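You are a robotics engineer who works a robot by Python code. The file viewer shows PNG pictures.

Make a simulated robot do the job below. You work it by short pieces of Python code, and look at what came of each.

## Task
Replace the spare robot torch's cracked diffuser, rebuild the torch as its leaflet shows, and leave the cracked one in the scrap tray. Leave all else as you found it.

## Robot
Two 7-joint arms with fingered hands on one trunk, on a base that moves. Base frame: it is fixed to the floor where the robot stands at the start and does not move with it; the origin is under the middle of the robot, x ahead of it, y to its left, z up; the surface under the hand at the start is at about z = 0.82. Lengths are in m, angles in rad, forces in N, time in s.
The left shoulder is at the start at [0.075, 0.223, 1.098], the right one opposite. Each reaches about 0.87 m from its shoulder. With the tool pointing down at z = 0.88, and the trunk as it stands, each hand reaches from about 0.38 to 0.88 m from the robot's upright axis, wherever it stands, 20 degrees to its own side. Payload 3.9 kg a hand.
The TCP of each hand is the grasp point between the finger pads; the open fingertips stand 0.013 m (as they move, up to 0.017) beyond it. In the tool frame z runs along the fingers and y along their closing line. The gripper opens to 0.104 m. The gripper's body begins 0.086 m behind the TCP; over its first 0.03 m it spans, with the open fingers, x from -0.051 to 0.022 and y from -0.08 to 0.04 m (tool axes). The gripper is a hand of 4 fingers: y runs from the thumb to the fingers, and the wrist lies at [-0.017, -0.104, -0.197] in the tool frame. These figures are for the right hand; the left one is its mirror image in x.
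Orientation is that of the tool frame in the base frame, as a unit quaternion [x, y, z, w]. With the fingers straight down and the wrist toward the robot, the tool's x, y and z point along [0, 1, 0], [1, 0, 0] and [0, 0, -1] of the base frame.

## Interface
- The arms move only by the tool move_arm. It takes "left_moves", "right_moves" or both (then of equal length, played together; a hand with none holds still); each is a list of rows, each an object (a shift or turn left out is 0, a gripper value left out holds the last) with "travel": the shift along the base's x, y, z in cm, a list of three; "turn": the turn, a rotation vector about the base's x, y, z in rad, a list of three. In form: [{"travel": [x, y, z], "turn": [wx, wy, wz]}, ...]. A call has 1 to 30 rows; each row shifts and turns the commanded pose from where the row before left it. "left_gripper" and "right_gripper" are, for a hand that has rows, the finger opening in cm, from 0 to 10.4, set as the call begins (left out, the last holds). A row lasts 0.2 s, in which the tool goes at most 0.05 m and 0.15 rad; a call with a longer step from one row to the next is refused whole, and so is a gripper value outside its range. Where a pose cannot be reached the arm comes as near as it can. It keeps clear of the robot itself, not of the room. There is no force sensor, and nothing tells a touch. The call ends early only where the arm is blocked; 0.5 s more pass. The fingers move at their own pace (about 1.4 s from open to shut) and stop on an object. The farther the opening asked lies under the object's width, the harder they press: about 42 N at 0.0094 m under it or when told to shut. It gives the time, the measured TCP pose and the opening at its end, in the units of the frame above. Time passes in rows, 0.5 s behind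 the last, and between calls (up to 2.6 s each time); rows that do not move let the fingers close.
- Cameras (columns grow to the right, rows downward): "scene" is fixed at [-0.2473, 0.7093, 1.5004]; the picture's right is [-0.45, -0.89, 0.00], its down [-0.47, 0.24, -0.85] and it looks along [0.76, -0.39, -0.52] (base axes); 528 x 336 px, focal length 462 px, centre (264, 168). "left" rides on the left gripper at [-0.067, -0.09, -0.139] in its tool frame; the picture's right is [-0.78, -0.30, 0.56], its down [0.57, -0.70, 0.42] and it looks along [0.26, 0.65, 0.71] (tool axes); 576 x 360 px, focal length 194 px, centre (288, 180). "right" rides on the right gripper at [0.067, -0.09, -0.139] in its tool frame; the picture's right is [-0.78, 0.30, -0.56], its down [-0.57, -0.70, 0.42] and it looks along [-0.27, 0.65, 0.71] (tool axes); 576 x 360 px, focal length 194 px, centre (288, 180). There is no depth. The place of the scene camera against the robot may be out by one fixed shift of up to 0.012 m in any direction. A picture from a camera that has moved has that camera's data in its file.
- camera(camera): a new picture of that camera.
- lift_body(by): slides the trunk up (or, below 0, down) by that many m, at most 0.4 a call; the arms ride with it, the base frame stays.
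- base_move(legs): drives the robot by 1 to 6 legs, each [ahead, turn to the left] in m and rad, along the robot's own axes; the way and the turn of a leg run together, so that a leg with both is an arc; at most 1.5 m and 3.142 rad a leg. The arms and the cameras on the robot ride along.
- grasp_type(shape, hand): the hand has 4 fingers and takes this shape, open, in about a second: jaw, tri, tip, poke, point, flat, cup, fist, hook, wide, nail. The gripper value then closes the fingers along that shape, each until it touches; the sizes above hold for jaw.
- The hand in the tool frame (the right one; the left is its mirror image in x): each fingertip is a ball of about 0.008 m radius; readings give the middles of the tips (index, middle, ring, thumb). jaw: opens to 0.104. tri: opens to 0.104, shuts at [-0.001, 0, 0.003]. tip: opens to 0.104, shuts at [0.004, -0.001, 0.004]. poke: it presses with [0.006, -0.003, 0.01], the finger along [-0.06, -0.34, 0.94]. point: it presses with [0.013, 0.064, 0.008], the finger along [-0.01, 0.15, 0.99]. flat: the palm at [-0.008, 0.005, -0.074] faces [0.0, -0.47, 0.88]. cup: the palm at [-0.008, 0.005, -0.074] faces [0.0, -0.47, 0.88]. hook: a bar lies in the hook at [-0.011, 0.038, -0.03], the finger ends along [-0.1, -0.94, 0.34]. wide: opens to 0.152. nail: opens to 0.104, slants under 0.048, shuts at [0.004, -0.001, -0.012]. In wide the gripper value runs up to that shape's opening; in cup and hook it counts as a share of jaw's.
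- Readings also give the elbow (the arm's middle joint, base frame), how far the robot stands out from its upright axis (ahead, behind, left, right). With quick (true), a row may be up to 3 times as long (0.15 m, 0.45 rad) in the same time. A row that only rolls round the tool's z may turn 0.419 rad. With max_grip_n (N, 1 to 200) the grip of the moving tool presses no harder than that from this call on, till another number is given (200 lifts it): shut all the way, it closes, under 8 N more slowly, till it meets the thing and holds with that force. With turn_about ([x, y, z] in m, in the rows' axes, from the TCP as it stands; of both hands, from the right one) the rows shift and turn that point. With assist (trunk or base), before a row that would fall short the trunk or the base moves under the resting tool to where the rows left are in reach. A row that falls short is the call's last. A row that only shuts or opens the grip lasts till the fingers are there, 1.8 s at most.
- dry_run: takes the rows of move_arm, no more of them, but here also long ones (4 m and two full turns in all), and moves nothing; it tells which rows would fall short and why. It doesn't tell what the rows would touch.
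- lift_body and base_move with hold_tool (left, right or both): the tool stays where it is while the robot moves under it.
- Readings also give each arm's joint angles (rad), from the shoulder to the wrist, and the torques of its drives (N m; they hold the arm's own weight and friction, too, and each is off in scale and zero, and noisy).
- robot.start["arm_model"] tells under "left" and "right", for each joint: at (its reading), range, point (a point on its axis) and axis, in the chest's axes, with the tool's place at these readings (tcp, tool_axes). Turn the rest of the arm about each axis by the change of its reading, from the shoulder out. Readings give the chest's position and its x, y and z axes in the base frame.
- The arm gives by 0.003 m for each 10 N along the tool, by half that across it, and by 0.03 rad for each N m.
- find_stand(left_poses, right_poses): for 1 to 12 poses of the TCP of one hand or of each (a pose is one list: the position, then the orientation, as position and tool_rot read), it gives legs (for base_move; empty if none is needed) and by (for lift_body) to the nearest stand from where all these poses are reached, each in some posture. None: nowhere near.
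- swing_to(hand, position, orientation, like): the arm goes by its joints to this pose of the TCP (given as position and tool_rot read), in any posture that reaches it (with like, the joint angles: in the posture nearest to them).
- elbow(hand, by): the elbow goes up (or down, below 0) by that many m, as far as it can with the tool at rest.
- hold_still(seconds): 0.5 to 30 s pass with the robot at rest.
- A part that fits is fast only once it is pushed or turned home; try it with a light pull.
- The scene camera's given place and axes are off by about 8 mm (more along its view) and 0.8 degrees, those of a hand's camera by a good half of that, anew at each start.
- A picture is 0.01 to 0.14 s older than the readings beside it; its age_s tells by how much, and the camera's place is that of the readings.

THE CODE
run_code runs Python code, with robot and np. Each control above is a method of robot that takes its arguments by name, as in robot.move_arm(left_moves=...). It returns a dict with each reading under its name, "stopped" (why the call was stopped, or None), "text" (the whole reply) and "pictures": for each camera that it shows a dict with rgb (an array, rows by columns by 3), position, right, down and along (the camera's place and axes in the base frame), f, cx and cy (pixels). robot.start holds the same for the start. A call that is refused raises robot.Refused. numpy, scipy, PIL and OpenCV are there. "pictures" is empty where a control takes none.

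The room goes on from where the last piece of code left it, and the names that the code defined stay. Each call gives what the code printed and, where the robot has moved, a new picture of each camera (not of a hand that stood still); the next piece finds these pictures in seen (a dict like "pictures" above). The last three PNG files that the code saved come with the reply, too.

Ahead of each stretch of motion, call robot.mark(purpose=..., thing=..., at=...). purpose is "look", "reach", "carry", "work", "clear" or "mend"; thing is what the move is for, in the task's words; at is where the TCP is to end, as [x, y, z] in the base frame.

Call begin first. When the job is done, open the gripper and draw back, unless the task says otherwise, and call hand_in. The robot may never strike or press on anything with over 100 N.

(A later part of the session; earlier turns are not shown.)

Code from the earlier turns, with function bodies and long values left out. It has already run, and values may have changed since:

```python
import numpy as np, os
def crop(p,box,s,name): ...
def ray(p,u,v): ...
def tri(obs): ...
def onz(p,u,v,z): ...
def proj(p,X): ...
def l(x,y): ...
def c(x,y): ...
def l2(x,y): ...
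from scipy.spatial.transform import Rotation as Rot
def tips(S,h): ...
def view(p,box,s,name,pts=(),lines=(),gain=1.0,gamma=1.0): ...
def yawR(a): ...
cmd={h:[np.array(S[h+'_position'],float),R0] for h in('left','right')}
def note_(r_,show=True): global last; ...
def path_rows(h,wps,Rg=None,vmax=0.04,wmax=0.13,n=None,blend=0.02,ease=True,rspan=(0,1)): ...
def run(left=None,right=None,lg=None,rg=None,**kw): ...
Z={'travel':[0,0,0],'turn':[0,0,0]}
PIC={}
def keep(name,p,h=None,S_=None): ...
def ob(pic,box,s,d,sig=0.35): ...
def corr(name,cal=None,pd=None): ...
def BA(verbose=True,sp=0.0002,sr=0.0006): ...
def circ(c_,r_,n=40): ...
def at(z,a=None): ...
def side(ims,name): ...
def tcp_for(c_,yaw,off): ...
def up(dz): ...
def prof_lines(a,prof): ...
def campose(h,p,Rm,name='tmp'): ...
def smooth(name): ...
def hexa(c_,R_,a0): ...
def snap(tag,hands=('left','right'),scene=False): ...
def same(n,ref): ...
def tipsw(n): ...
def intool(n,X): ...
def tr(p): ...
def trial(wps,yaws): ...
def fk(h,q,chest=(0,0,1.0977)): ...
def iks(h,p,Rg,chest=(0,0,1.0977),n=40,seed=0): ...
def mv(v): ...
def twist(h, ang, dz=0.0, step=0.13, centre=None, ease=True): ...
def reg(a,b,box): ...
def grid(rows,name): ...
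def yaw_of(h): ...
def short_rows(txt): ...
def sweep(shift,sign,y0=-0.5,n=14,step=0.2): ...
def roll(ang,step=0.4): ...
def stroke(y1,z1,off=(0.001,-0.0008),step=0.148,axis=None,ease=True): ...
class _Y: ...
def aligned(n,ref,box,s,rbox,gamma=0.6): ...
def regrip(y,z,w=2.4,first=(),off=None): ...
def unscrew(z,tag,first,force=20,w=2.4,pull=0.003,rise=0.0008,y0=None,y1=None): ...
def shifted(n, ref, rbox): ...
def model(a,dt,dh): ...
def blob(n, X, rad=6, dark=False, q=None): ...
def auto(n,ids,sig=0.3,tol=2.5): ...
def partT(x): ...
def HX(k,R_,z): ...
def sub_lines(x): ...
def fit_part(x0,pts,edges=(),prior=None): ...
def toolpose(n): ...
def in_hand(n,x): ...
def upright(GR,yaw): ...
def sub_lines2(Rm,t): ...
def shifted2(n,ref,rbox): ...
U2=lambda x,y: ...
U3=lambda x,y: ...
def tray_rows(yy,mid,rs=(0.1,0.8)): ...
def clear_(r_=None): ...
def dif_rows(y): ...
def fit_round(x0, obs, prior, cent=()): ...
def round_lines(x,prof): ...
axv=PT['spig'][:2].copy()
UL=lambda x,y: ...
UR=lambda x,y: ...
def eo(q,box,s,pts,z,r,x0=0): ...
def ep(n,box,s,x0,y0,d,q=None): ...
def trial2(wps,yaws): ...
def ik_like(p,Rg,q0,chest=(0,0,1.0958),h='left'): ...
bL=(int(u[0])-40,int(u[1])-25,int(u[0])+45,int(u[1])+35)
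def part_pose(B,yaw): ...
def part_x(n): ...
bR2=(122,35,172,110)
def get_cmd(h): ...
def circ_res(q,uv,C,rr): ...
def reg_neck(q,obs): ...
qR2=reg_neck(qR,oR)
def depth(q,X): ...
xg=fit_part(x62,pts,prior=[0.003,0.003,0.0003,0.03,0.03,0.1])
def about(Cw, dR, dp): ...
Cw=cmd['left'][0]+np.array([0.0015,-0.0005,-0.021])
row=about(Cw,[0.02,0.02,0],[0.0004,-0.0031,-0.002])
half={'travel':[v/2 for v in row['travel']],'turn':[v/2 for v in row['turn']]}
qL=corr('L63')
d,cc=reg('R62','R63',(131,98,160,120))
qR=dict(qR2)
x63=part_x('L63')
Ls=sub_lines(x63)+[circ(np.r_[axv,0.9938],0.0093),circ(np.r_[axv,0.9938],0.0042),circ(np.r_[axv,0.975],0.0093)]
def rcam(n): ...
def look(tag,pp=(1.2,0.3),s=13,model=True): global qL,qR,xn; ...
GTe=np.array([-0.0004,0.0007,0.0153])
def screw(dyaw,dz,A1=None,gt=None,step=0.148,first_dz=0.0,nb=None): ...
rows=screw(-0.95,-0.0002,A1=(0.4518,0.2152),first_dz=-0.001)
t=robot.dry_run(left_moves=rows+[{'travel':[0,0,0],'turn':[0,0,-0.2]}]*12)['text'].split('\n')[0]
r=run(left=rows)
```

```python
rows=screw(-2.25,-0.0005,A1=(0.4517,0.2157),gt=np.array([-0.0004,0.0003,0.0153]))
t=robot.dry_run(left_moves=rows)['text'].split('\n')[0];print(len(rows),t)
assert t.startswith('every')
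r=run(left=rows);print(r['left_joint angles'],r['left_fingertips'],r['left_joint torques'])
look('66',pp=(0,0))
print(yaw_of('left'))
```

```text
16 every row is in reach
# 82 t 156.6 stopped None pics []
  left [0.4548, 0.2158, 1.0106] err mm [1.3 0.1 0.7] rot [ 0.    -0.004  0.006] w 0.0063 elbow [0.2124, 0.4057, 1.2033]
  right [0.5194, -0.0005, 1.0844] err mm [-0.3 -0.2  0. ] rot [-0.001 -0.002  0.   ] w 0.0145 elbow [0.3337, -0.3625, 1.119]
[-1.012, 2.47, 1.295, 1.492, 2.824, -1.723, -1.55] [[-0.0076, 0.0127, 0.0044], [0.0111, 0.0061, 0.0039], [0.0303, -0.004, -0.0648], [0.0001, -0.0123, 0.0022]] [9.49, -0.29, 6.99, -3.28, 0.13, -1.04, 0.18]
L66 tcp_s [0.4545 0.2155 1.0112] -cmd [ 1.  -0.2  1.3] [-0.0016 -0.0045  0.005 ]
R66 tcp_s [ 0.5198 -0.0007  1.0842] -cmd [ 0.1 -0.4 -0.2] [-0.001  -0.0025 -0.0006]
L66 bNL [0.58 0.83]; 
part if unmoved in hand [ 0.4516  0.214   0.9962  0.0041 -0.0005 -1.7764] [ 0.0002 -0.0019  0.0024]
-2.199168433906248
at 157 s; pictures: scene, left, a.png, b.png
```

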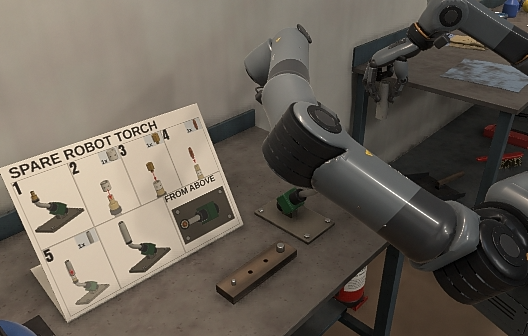

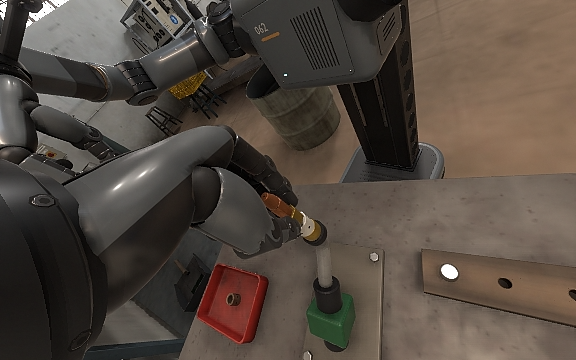

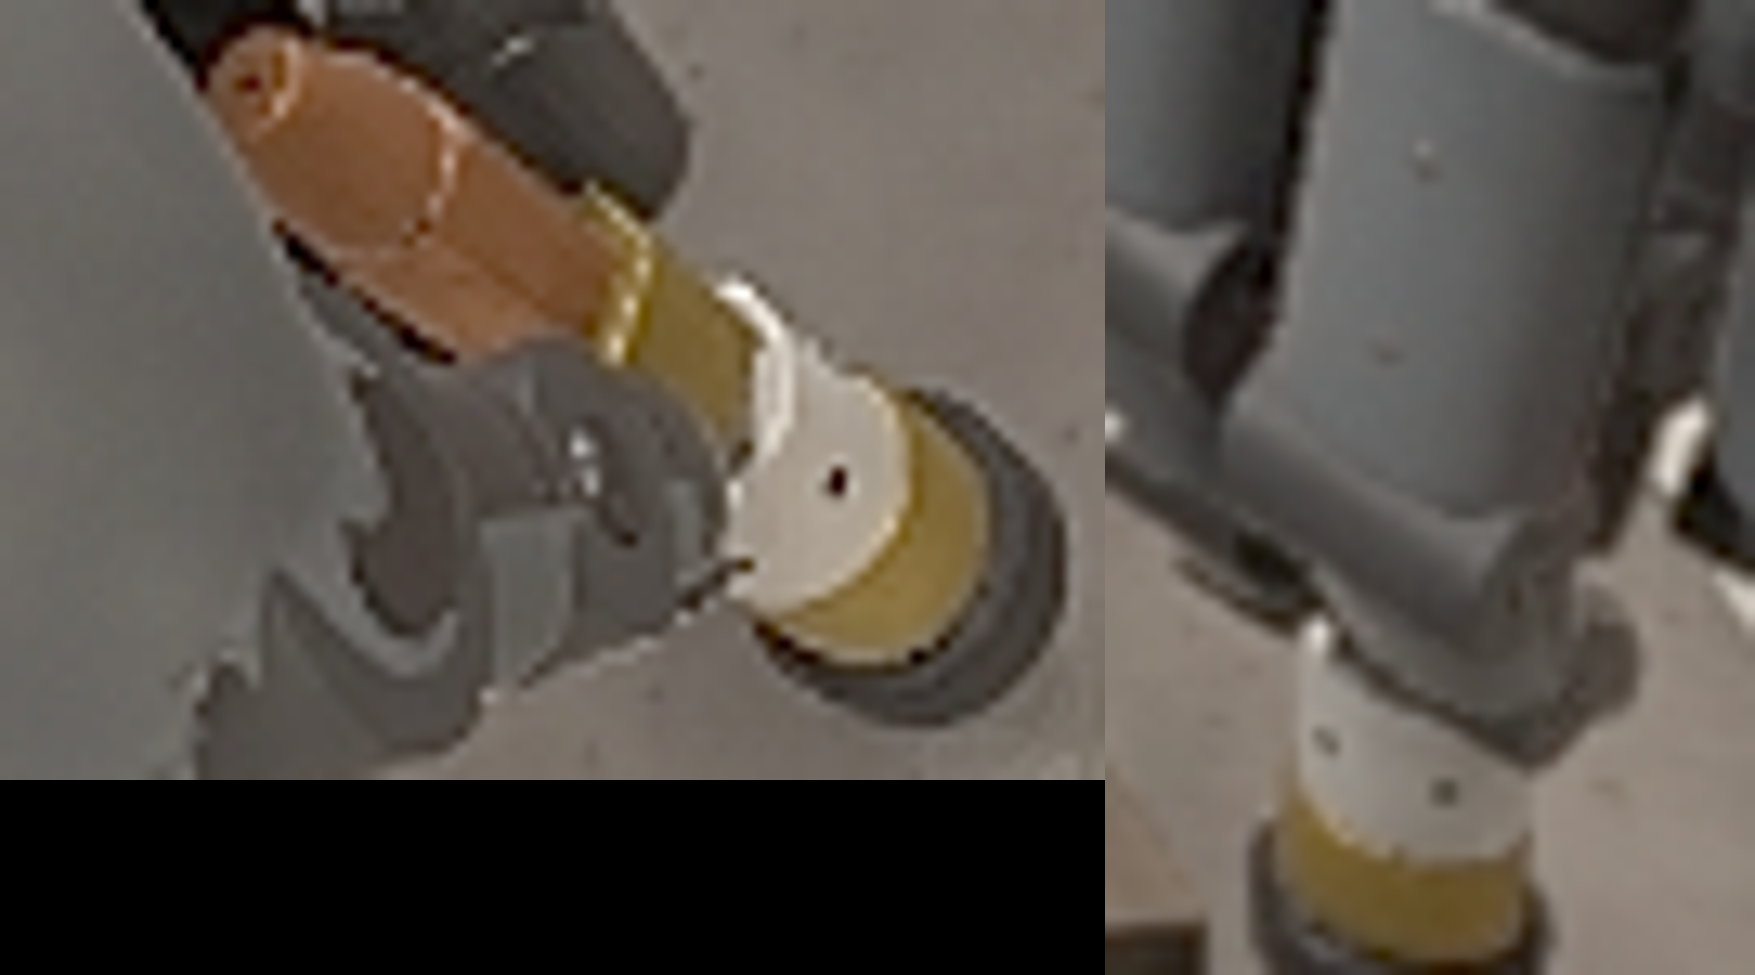

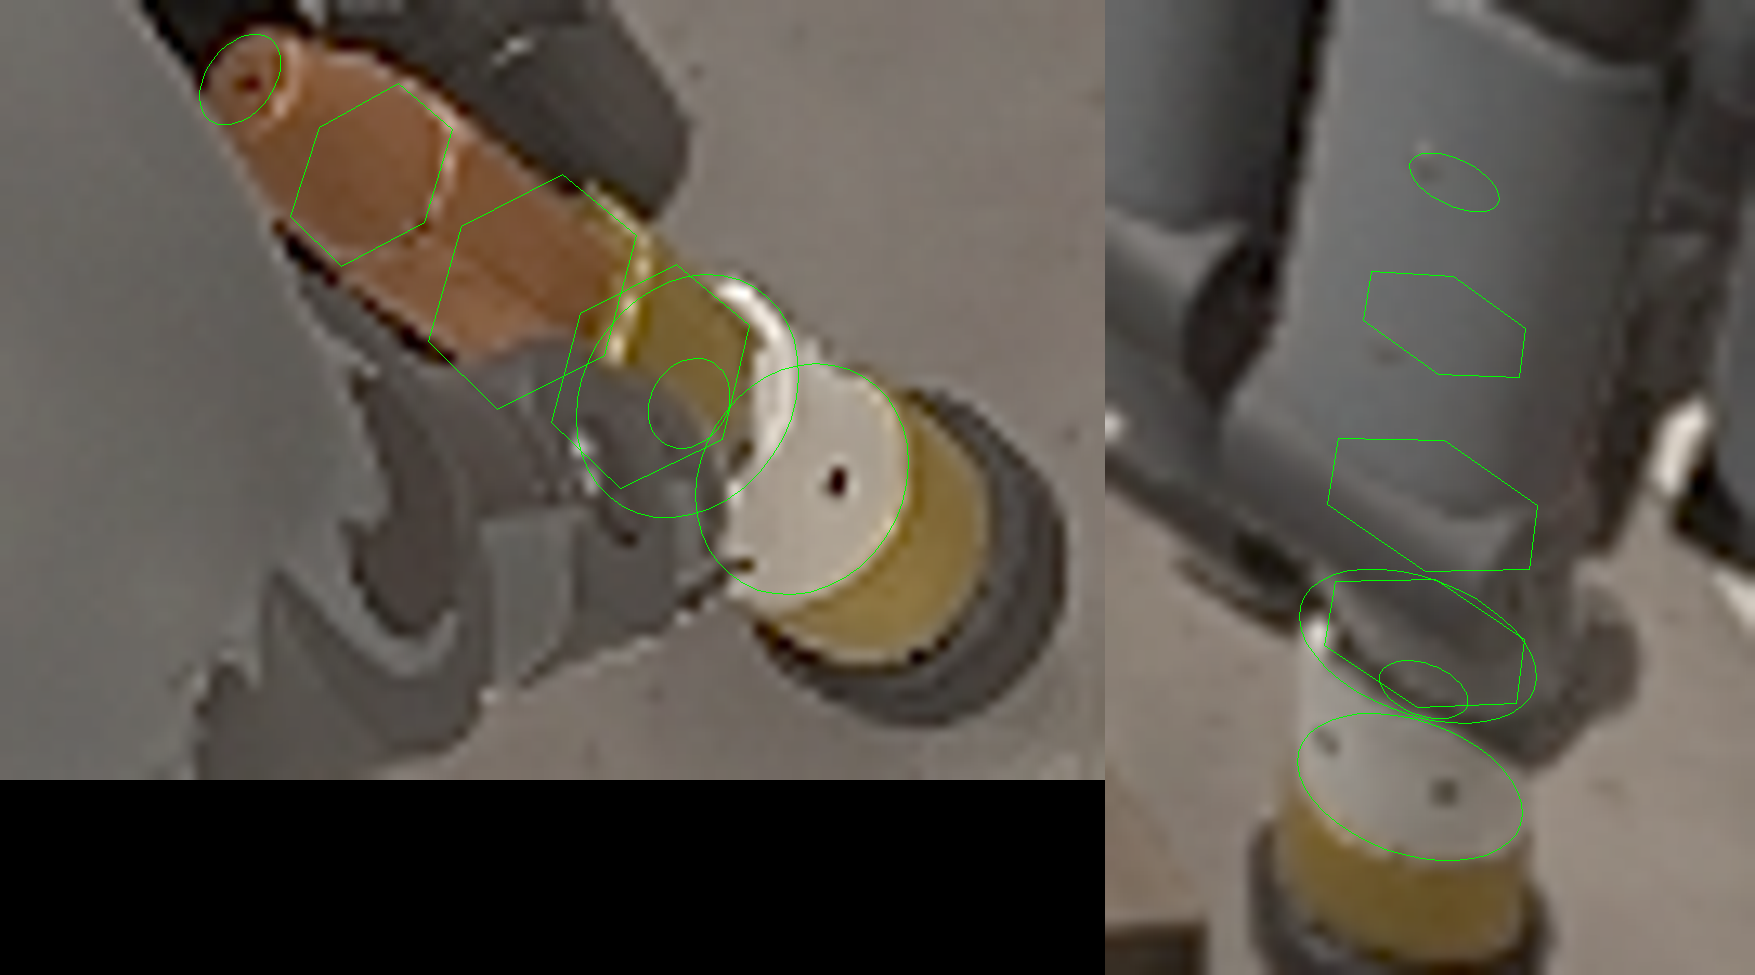

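```python
r=run(left=[up(0.002),up(0.0015)]);print(r['left_joint angles'],r['left_fingertips'],r['left_joint torques'])
look('67',pp=(0,0),model=False)
side([view(PIC[n],bL,10,None,gamma=0.6) for n in('L66','L67')],'b.png')
print(reg('L66','L67',(300,215,330,245)),reg('L66','L67',(258,190,285,212)))
print(proj(corr('L66'),np.r_[axv,0.975-0.0035])-proj(corr('L66'),np.r_[axv,0.975]))
```

```text
# 83 t 157.1 stopped None pics []
  left [0.4541, 0.2154, 1.0122] err mm [ 0.6 -0.3 -1.2] rot [-0.003  0.001  0.006] w 0.0063 elbow [0.2124, 0.4057, 1.2033]
  right [0.5208, -0.0009, 1.0826] err mm [ 1.1 -0.6 -1.8] rot [ 0.002 -0.001  0.   ] w 0.0139 elbow [0.3337, -0.3625, 1.119]
[-1.011, 2.47, 1.295, 1.492, 2.824, -1.724, -1.548] [[-0.0076, 0.0127, 0.0044], [0.0111, 0.0061, 0.0039], [0.0303, -0.004, -0.0648], [0.0001, -0.0123, 0.0022]] [12.32, -1.16, 8.16, -4.96, 0.29, -1.38, 0.26]
L67 tcp_s [0.4543 0.2157 1.0127] -cmd [ 0.8  0.1 -0.7] [-0.0021 -0.      0.005 ]
R67 tcp_s [ 0.5206 -0.0005  1.0832] -cmd [ 0.8 -0.2 -1.2] [ 0.0014 -0.0012 -0.0003]
L67 bNL [ 0.54 -0.08]; 
part if unmoved in hand [ 0.4519  0.2145  0.9976  0.0039  0.0034 -1.7763] [ 0.0005 -0.0014  0.0038]
(array([0.1998, 0.0985], dtype=float32), 0.9761824532975653) (array([0.4275, 0.1235], dtype=float32), 0.9029268119739168)
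[1.5167 1.1005]
at 157 s; pictures: scene, a.png, b.png
```

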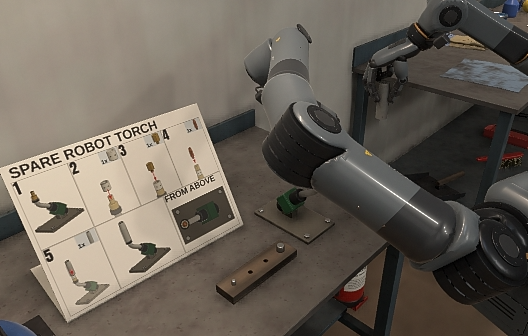

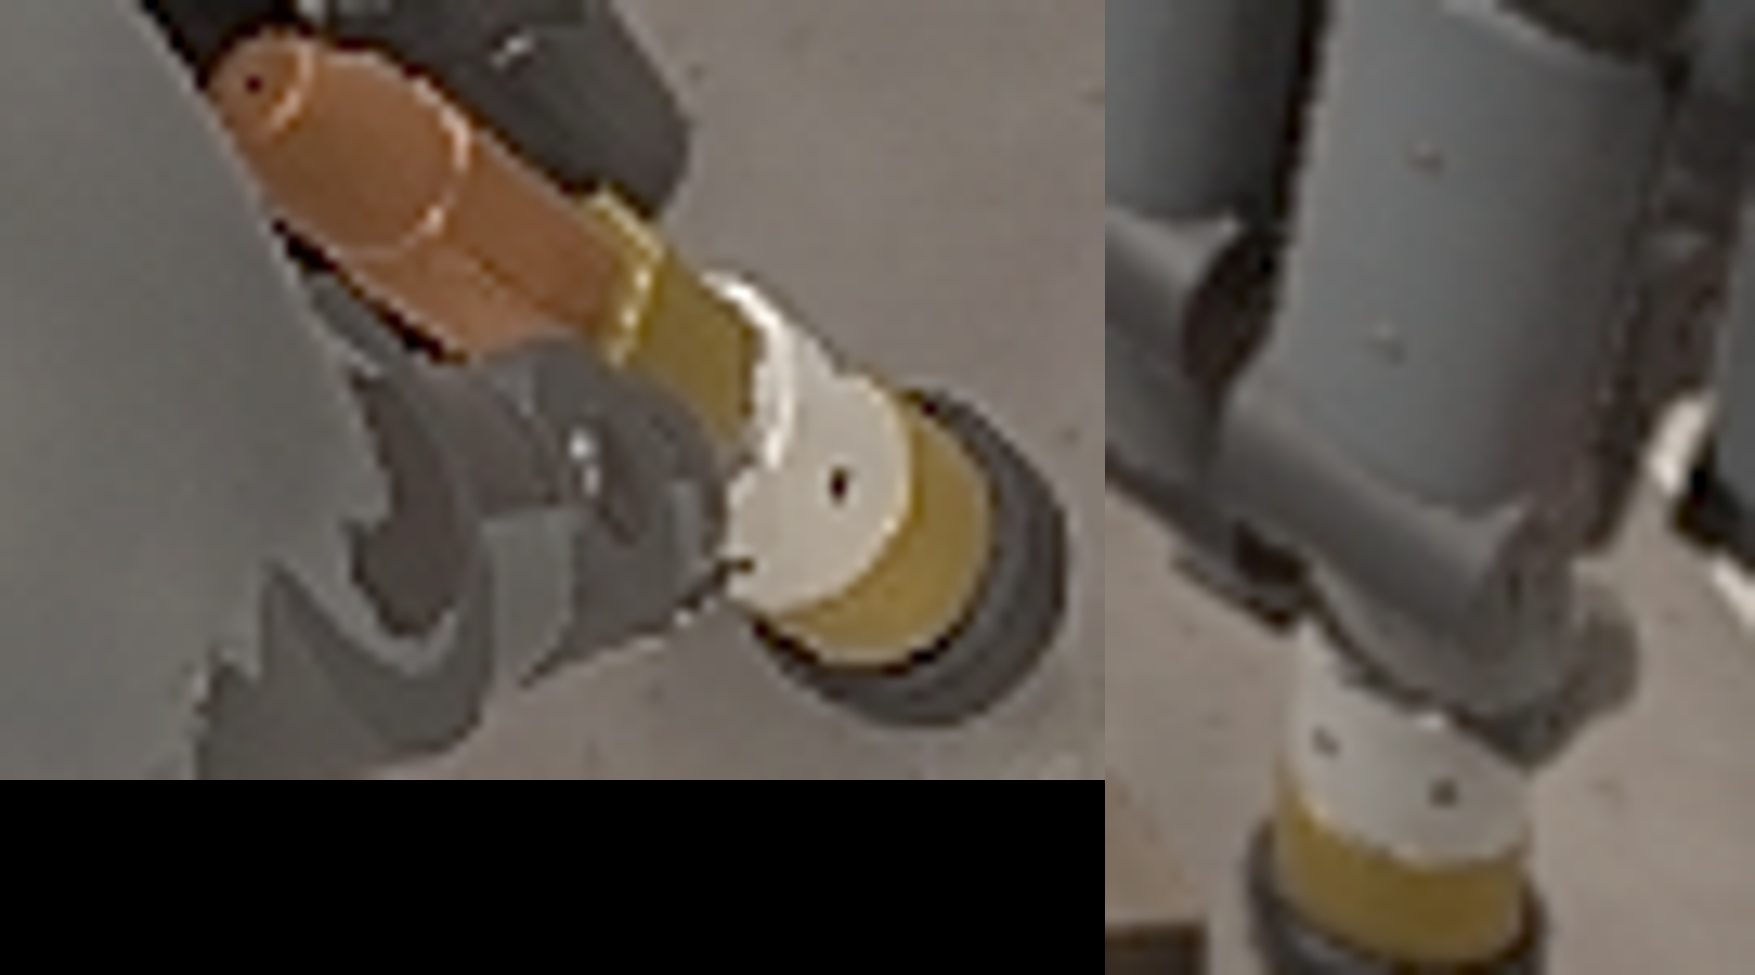

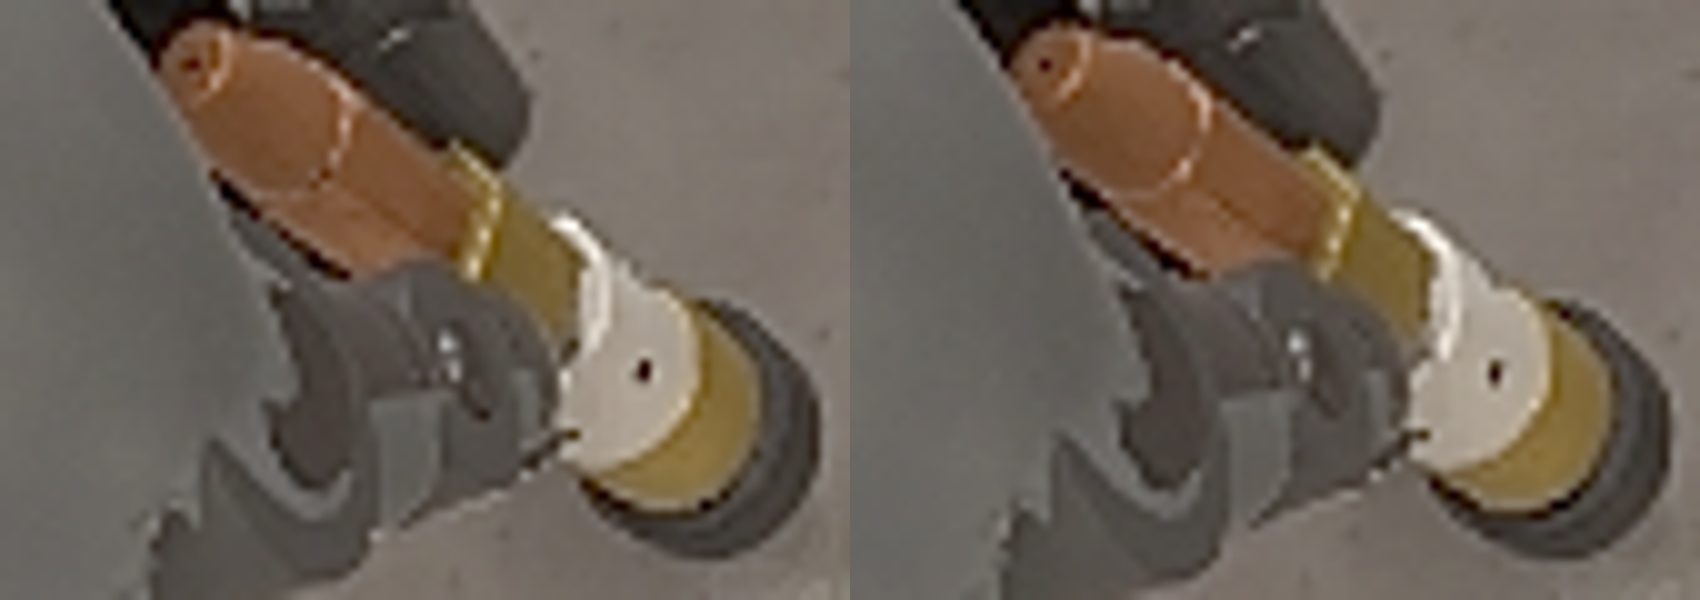

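```python
OFF=(0.001,0.0005);ax=np.array([0.452,0.2156])
BIAS=np.array([0.0008,-0.0013,0.0])
YS=0.84;YE=YS-np.pi
y=yaw_of('left')
g=tcp_for(np.r_[ax-np.array([0.0008,-0.0006]),1.0115],y,OFF)
first=[Z]+path_rows('left',[g],yawR(y),n=1)
rows=first+roll(YS-y);g2=tcp_for(np.r_[ax-BIAS[:2],1.011],YS,OFF);rows+=[mv(g2-g)]
t=robot.dry_run(left_moves=rows+[{'travel':[0,0,0],'turn':[0,0,-np.pi/16]}]*16)['text'].split('\n')[0];print(len(rows),t)
assert t.startswith('every')
r=run(left=rows,lg=2.9);print(r['left_joint angles'],r['left_fingertips'],r['left_joint torques'])
snap('68');auto('L68',['bNL','bNR','bFR'],tol=3);BA(verbose=False,sp=0.0006,sr=0.0012)
qL=corr('L68');qL['cx']+=1.2;qL['cy']+=0.3;qR=rcam('R68')
xs=np.r_[axv,0.9968,0,0,YS+np.pi/6]
side([view(qL,bL,13,None,gamma=0.6),view(qR,bR2,13,None,gamma=0.6)],'a.png')
Ls=sub_lines(xs)+[circ(np.r_[axv,0.9938],0.0093),circ(np.r_[axv,0.975],0.0093)]
side([view(qL,bL,13,None,lines=Ls,gamma=0.6),view(qR,bR2,13,None,lines=Ls,gamma=0.6)],'b.png')
print(intool('L68',np.r_[ax,0.9968]))
```

```text
12 every row is in reach
# 84 t 160.8 stopped None pics []
  left [0.4513, 0.2165, 1.0137] err mm [-0.3  0.6  2.7] rot [-0.003  0.003  0.003] w 0.0279 elbow [0.1557, 0.4305, 1.219]
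  right [0.5187, 0.0004, 1.0837] err mm [-1.   0.7 -0.7] rot [-0.001 -0.002  0.   ] w 0.0141 elbow [0.3337, -0.3625, 1.119]
[-0.642, 2.3, 1.161, 2.332, 1.679, -1.646, 2.007] [[-0.0095, 0.0217, 0.0042], [0.0115, 0.0227, 0.0035], [0.0305, -0.0067, -0.054], [-0.0004, -0.023, 0.0029]] [7.9, 1.42, 6.63, -5.77, -1.39, -0.28, 0.03]
L68 tcp_s [0.4509 0.2169 1.013 ] -cmd [-0.8  1.1  2. ] [-0.0031  0.003   0.0039]
R68 tcp_s [0.5193 0.001  1.0843] -cmd [-0.4  1.3 -0.1] [-0.0006 -0.0029 -0.0005]
L68 bNL [-0.22  0.35]; L68 bNR [-0.09  0.39]; L68 bFR [-0.18  0.23]; 
[-0.0014 -0.0004  0.0162]
at 161 s; pictures: scene, left, a.png, b.png
```

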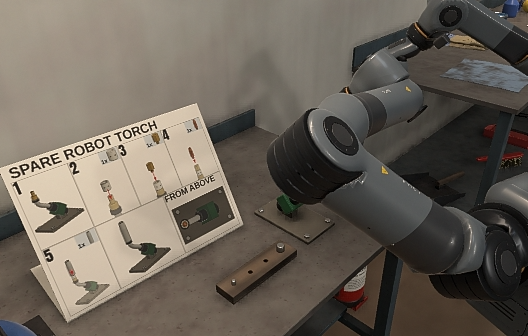

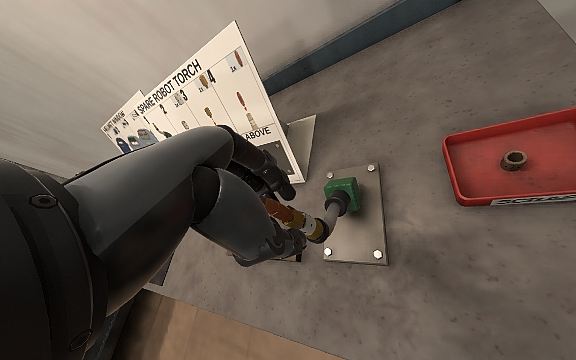

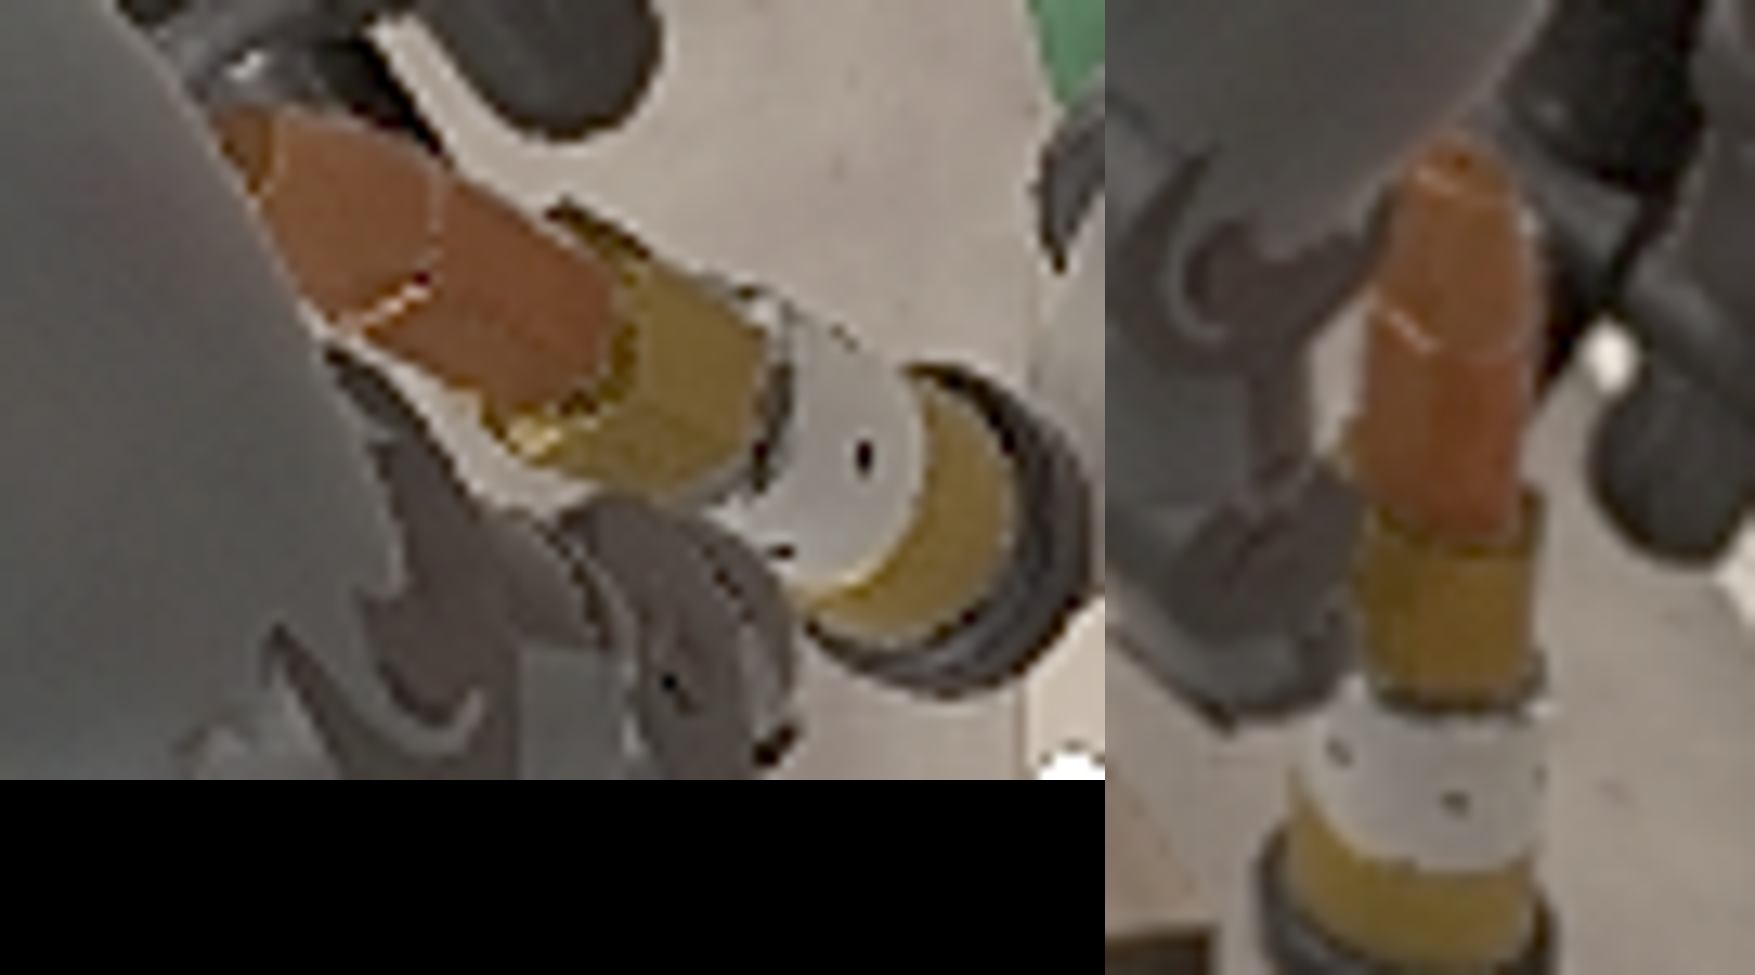

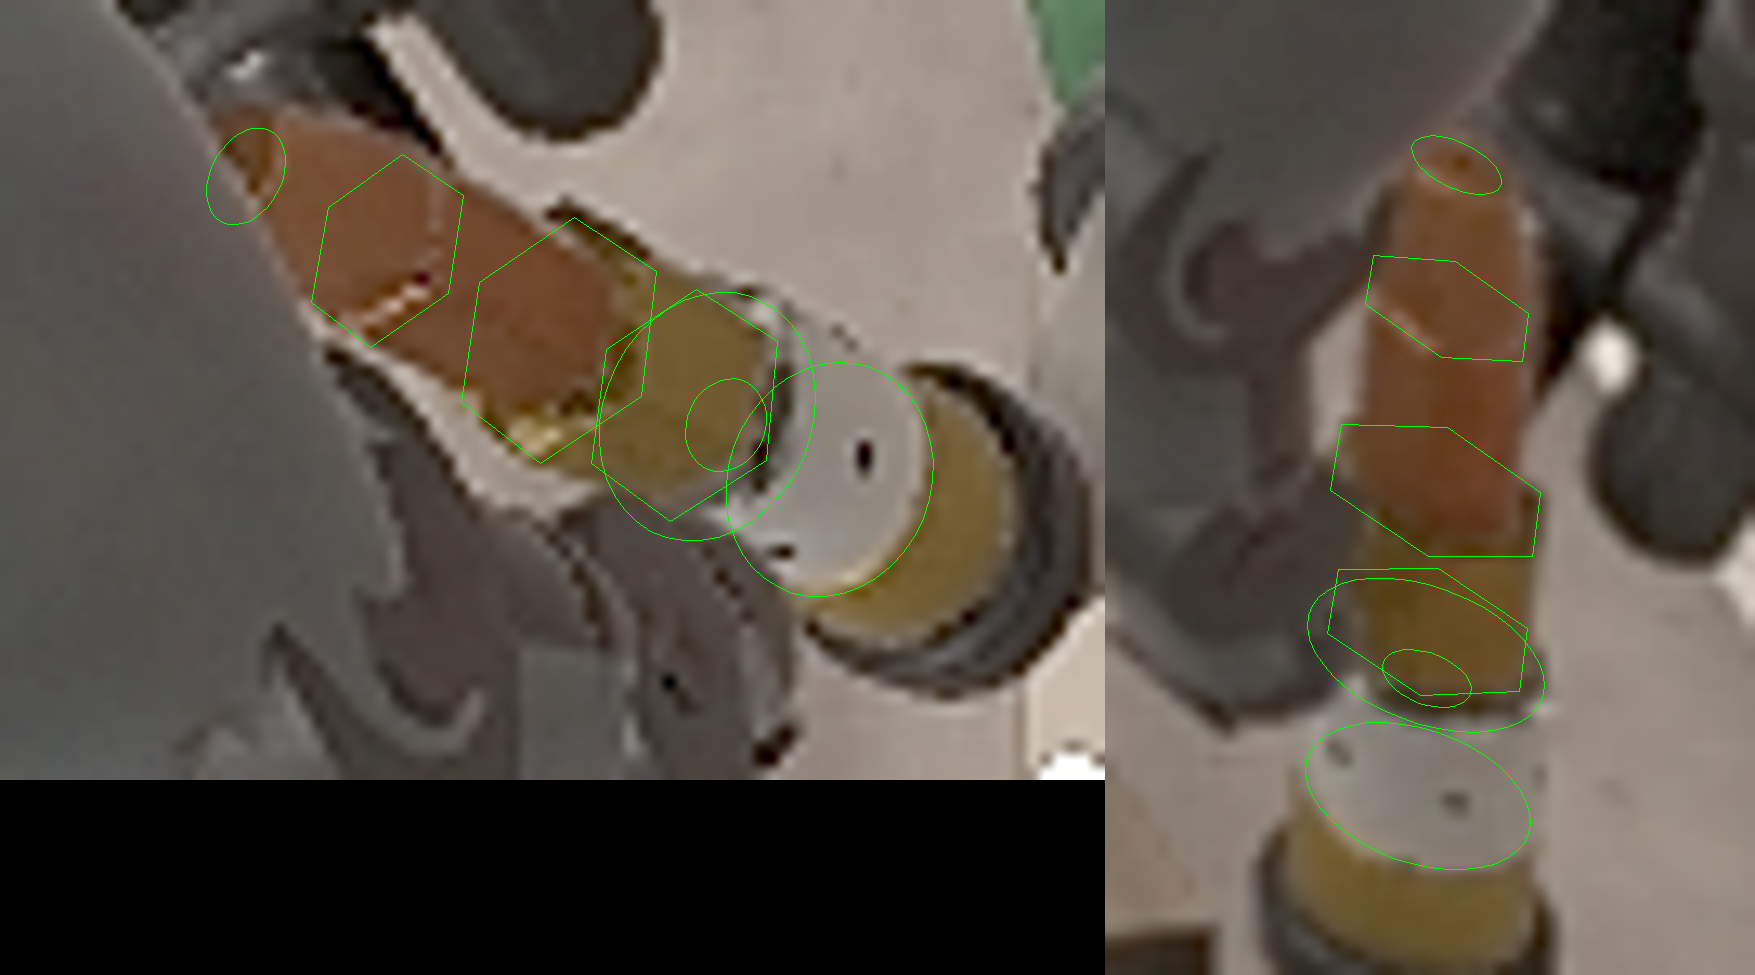

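```python
def turn_in(z_end,force=20,pre=None,y1=None,off=OFF):
    global BIAS
    r_=run(left=([mv(pre)] if pre is not None else [])+[Z],lg=0,max_grip_n=force);print('  tips',r_['left_fingertips'])
    BIAS=np.array([0.0007,0.0003,0.0])
    rows=stroke(YE if y1 is None else y1,z_end,off=off)
    r_=run(left=rows);print('  tips',r_['left_fingertips'],r_['left_joint torques']);return r_
def roll_back(z,y=None,w=2.9,off=OFF):
    global BIAS
    BIAS=np.array([-0.0003,0.0002,0.0])
    return regrip(YS if y is None else y,z,w=w,first=[Z],off=off)
def check(tag,zb,ang,pp=(0.6,-0.3)):
    global qL,qR
    snap(tag);auto('L'+tag,['bNL','bNR','bFR'],tol=3);BA(verbose=False,sp=0.0006,sr=0.0012)
    qL=corr('L'+tag);qL['cx']+=pp[0];qL['cy']+=pp[1];qR=rcam('R'+tag)
    xs=np.r_[axv,zb,0,0,ang]
    Ls=sub_lines(xs)[:4]+[circ(np.r_[axv,0.975],0.0093)]
    print('axis in tool',intool('L'+tag,np.r_[ax,zb]))
    return [view(qL,bL,11,None,lines=Ls,gamma=0.6),view(qR,bR2,11,None,lines=Ls,gamma=0.6)]
r=turn_in(1.0093,pre=[0.0012,-0.001,-0.001])
snap('69')
r=roll_back(1.0088)
im=check('70',0.9961,YS+np.pi/6)
side(im,'a.png');side([view(PIC['L69'],bL,10,None,gamma=0.6),aligned('R68','R7',(128,40,168,100),12,(131,104,160,120)),aligned('R70','R7',(128,40,168,100),12,(131,104,160,120)),aligned('R7','R7',(128,40,168,100),12,(131,104,160,120))],'b.png')
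```

```text
# 85 t 161.7 stopped None pics []
  left [0.4531, 0.2152, 1.0118] err mm [0.3 0.3 1.8] rot [-0.002  0.001  0.003] w 0.0077 elbow [0.1573, 0.4276, 1.2179]
  right [0.5186, -0.0001, 1.0837] err mm [-1.1  0.2 -0.7] rot [-0.001 -0.002  0.   ] w 0.014 elbow [0.3337, -0.3625, 1.119]
  tips [[-0.0076, 0.012, 0.0052], [0.0103, 0.0117, 0.0039], [0.0305, -0.0067, -0.054], [-0.0004, -0.0159, 0.0045]]
# 86 t 166.6 stopped None pics []
  left [0.4513, 0.2153, 1.0101] err mm [ 0.4 -1.   0.8] rot [ 0.001 -0.003  0.003] w 0.0057 elbow [0.2061, 0.4116, 1.2048]
  right [0.5207, -0.0005, 1.0839] err mm [ 1.  -0.2 -0.5] rot [-0.001 -0.002  0.   ] w 0.0141 elbow [0.3337, -0.3625, 1.119]
  tips [[-0.0084, 0.0115, 0.0038], [0.011, 0.0093, 0.0027], [0.03, -0.0043, -0.0642], [0.0001, -0.0127, 0.0029]] [11.62, -0.46, 8.16, -4.83, -0.06, -0.87, 0.15]
L69 tcp_s [0.4518 0.2162 1.0109] -cmd [ 1.  -0.2  1.6] [ 0.0004 -0.0041  0.0024]
R69 tcp_s [ 0.5208 -0.0006  1.0835] -cmd [ 1.  -0.3 -0.9] [-0.0005 -0.0022 -0.0001]
# 87 t 170.1 stopped None pics []
  left [0.4522, 0.2148, 1.0108] err mm [-0.5  0.4  2. ] rot [-0.007  0.005  0.005] w 0.0293 elbow [0.1571, 0.4294, 1.2211]
  right [0.5198, 0.0011, 1.0839] err mm [ 0.1  1.4 -0.5] rot [-0.001 -0.002  0.   ] w 0.014 elbow [0.3337, -0.3625, 1.119]
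L70 tcp_s [0.4523 0.2152 1.0108] -cmd [-0.4  0.8  2. ] [-0.0053  0.0053  0.0049]
R70 tcp_s [0.5191 0.0011 1.0837] -cmd [-0.7  1.4 -0.7] [-0.0008 -0.0029  0.0002]
L70 bNL [-0.    0.02]; L70 bNR [0.06 0.06]; L70 bFR [-0.04 -0.23]; 
axis in tool [0.0004 0.0002 0.0146]
at 170 s; pictures: scene, a.png
```

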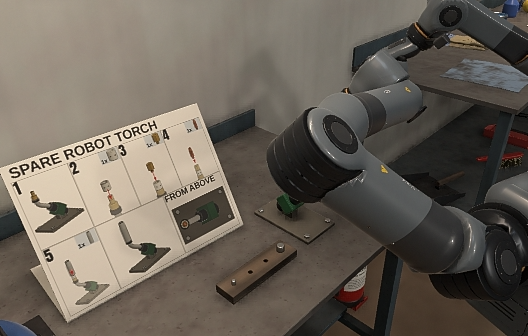

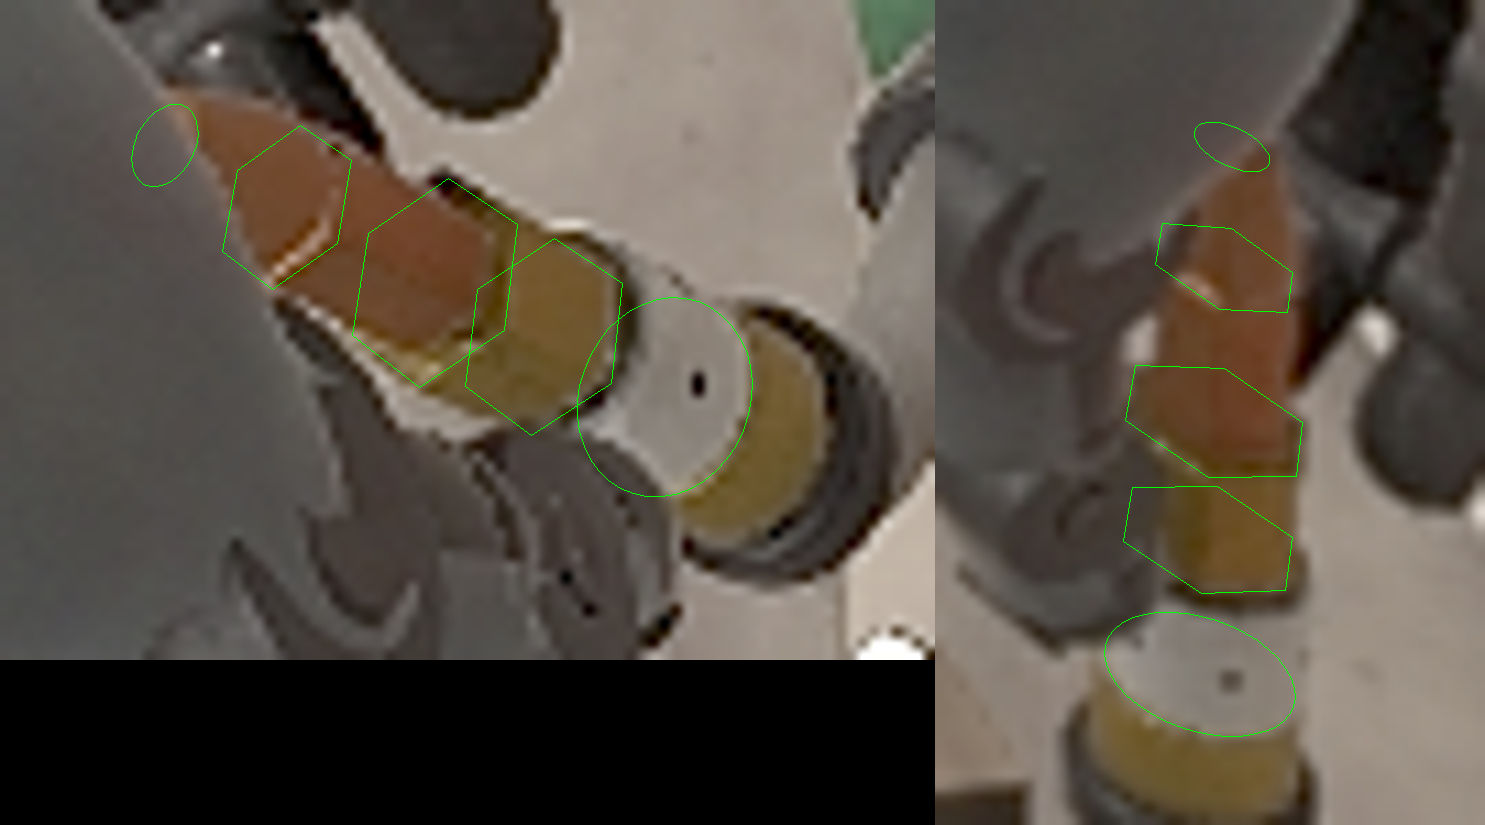

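```python
r=turn_in(1.0081);snap('71')
r=roll_back(1.0081);snap('72')
r=turn_in(1.0074);snap('73')
r=roll_back(1.0074)
im=check('74',0.9947,YS+np.pi/6)
side(im,'a.png')
side([view(PIC[n],(245,190,320,245),7,None,gamma=0.6) for n in('L69','L71','L73')],'b.png')
side([aligned(n,'R7',(128,40,168,100),10,(131,104,160,120)) for n in('R68','R70','R72','R74','R7')],'c.png')
```

```text
# 88 t 171.4 stopped None pics []
  left [0.4521, 0.2143, 1.0105] err mm [-0.6 -0.1  1.7] rot [-0.004  0.006  0.003] w 0.0094 elbow [0.1571, 0.4294, 1.2211]
  right [0.52, 0.0007, 1.0837] err mm [ 0.3  1.  -0.7] rot [-0.001 -0.002  0.   ] w 0.0146 elbow [0.3337, -0.3625, 1.119]
  tips [[-0.0084, 0.0133, 0.0044], [0.0116, 0.0105, 0.0031], [0.0307, -0.0064, -0.0547], [-0.0002, -0.0134, 0.0032]]
# 89 t 176.3 stopped None pics []
  left [0.4528, 0.2158, 1.0075] err mm [ 1.9 -0.5 -0.6] rot [-0.004  0.001 -0.001] w 0.0073 elbow [0.2084, 0.4098, 1.2052]
  right [0.5208, 0.0, 1.0837] err mm [ 1.1  0.3 -0.7] rot [-0.001 -0.002  0.   ] w 0.0146 elbow [0.3342, -0.3669, 1.1214]
  tips [[-0.0073, 0.0117, 0.0038], [0.0107, 0.0093, 0.0035], [0.0304, -0.005, -0.0641], [-0.0001, -0.0132, 0.0025]] [10.96, -0.15, 8.52, -4.07, 0.7, -1.23, 0.28]
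L71 tcp_s [0.4522 0.2169 1.0079] -cmd [ 1.4  0.6 -0.2] [-0.004   0.     -0.0004]
R71 tcp_s [0.5206 0.0006 1.0838] -cmd [ 0.8  0.9 -0.6] [ 0.0001 -0.0021 -0.0005]
# 90 t 180.1 stopped None pics []
  left [0.4532, 0.2165, 1.0092] err mm [0.5 2.1 1.1] rot [-0.002  0.001  0.005] w 0.0287 elbow [0.1557, 0.4311, 1.2246]
  right [0.5196, -0.0007, 1.0838] err mm [-0.1 -0.4 -0.6] rot [-0.001 -0.002  0.   ] w 0.0146 elbow [0.3357, -0.3637, 1.1195]
L72 tcp_s [0.4531 0.2162 1.0099] -cmd [0.4 1.9 1.8] [-0.0007  0.0026  0.0057]
R72 tcp_s [ 0.5199 -0.      1.0843] -cmd [ 0.1  0.3 -0. ] [-0.0006 -0.0026  0.0001]
# 91 t 181.4 stopped None pics []
  left [0.4531, 0.2149, 1.0087] err mm [0.4 0.5 0.6] rot [ 0.    -0.     0.005] w 0.0082 elbow [0.1557, 0.4311, 1.2246]
  right [0.5196, -0.0009, 1.0838] err mm [-0.1 -0.6 -0.6] rot [-0.001 -0.002  0.   ] w 0.0146 elbow [0.3357, -0.3637, 1.1195]
  tips [[-0.0081, 0.0125, 0.004], [0.0105, 0.008, 0.0031], [0.0298, -0.0073, -0.0577], [0.0001, -0.0138, 0.0021]]
# 92 t 186.2 stopped None pics []
  left [0.4517, 0.2157, 1.0098] err mm [ 0.8 -0.6  2.4] rot [-0.002 -0.006  0.003] w 0.0066 elbow [0.207, 0.4118, 1.2069]
  right [0.5208, -0.0005, 1.0832] err mm [ 1.1 -0.2 -1.2] rot [-0.001 -0.002  0.   ] w 0.0146 elbow [0.3357, -0.3637, 1.1195]
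  tips [[-0.0076, 0.0114, 0.003], [0.0106, 0.0077, 0.0039], [0.0301, -0.0038, -0.0638], [0.0, -0.0136, 0.0022]] [10.84, -0.22, 8.53, -3.67, 0.75, -0.95, 0.19]
L73 tcp_s [0.4517 0.2165 1.0101] -cmd [0.8 0.1 2.7] [-0.0033 -0.0049  0.004 ]
R73 tcp_s [ 0.5214 -0.0001  1.0832] -cmd [ 1.7  0.2 -1.2] [-0.0001 -0.0023 -0.    ]
# 93 t 189.6 stopped None pics []
  left [0.4507, 0.2156, 1.0099] err mm [-2.   1.2  2.5] rot [-0.002  0.001  0.009] w 0.0302 elbow [0.1527, 0.4278, 1.2229]
  right [0.5188, 0.0003, 1.0833] err mm [-0.9  0.6 -1.1] rot [-0.001 -0.002  0.   ] w 0.0146 elbow [0.3355, -0.3639, 1.1197]
L74 tcp_s [0.4506 0.216  1.0104] -cmd [-2.2  1.6  3. ] [-0.003   0.0024  0.009 ]
R74 tcp_s [ 0.5192 -0.      1.0836] -cmd [-0.5  0.3 -0.7] [-0.0002 -0.0035 -0.    ]
L74 bNL [-0.61 -0.38]; L74 bNR [-0.55 -0.37]; L74 bFR [-0.47 -0.34]; 
axis in tool [-0.0011  0.0012  0.0153]
at 190 s; pictures: scene, a.png, b.png, c.png
```

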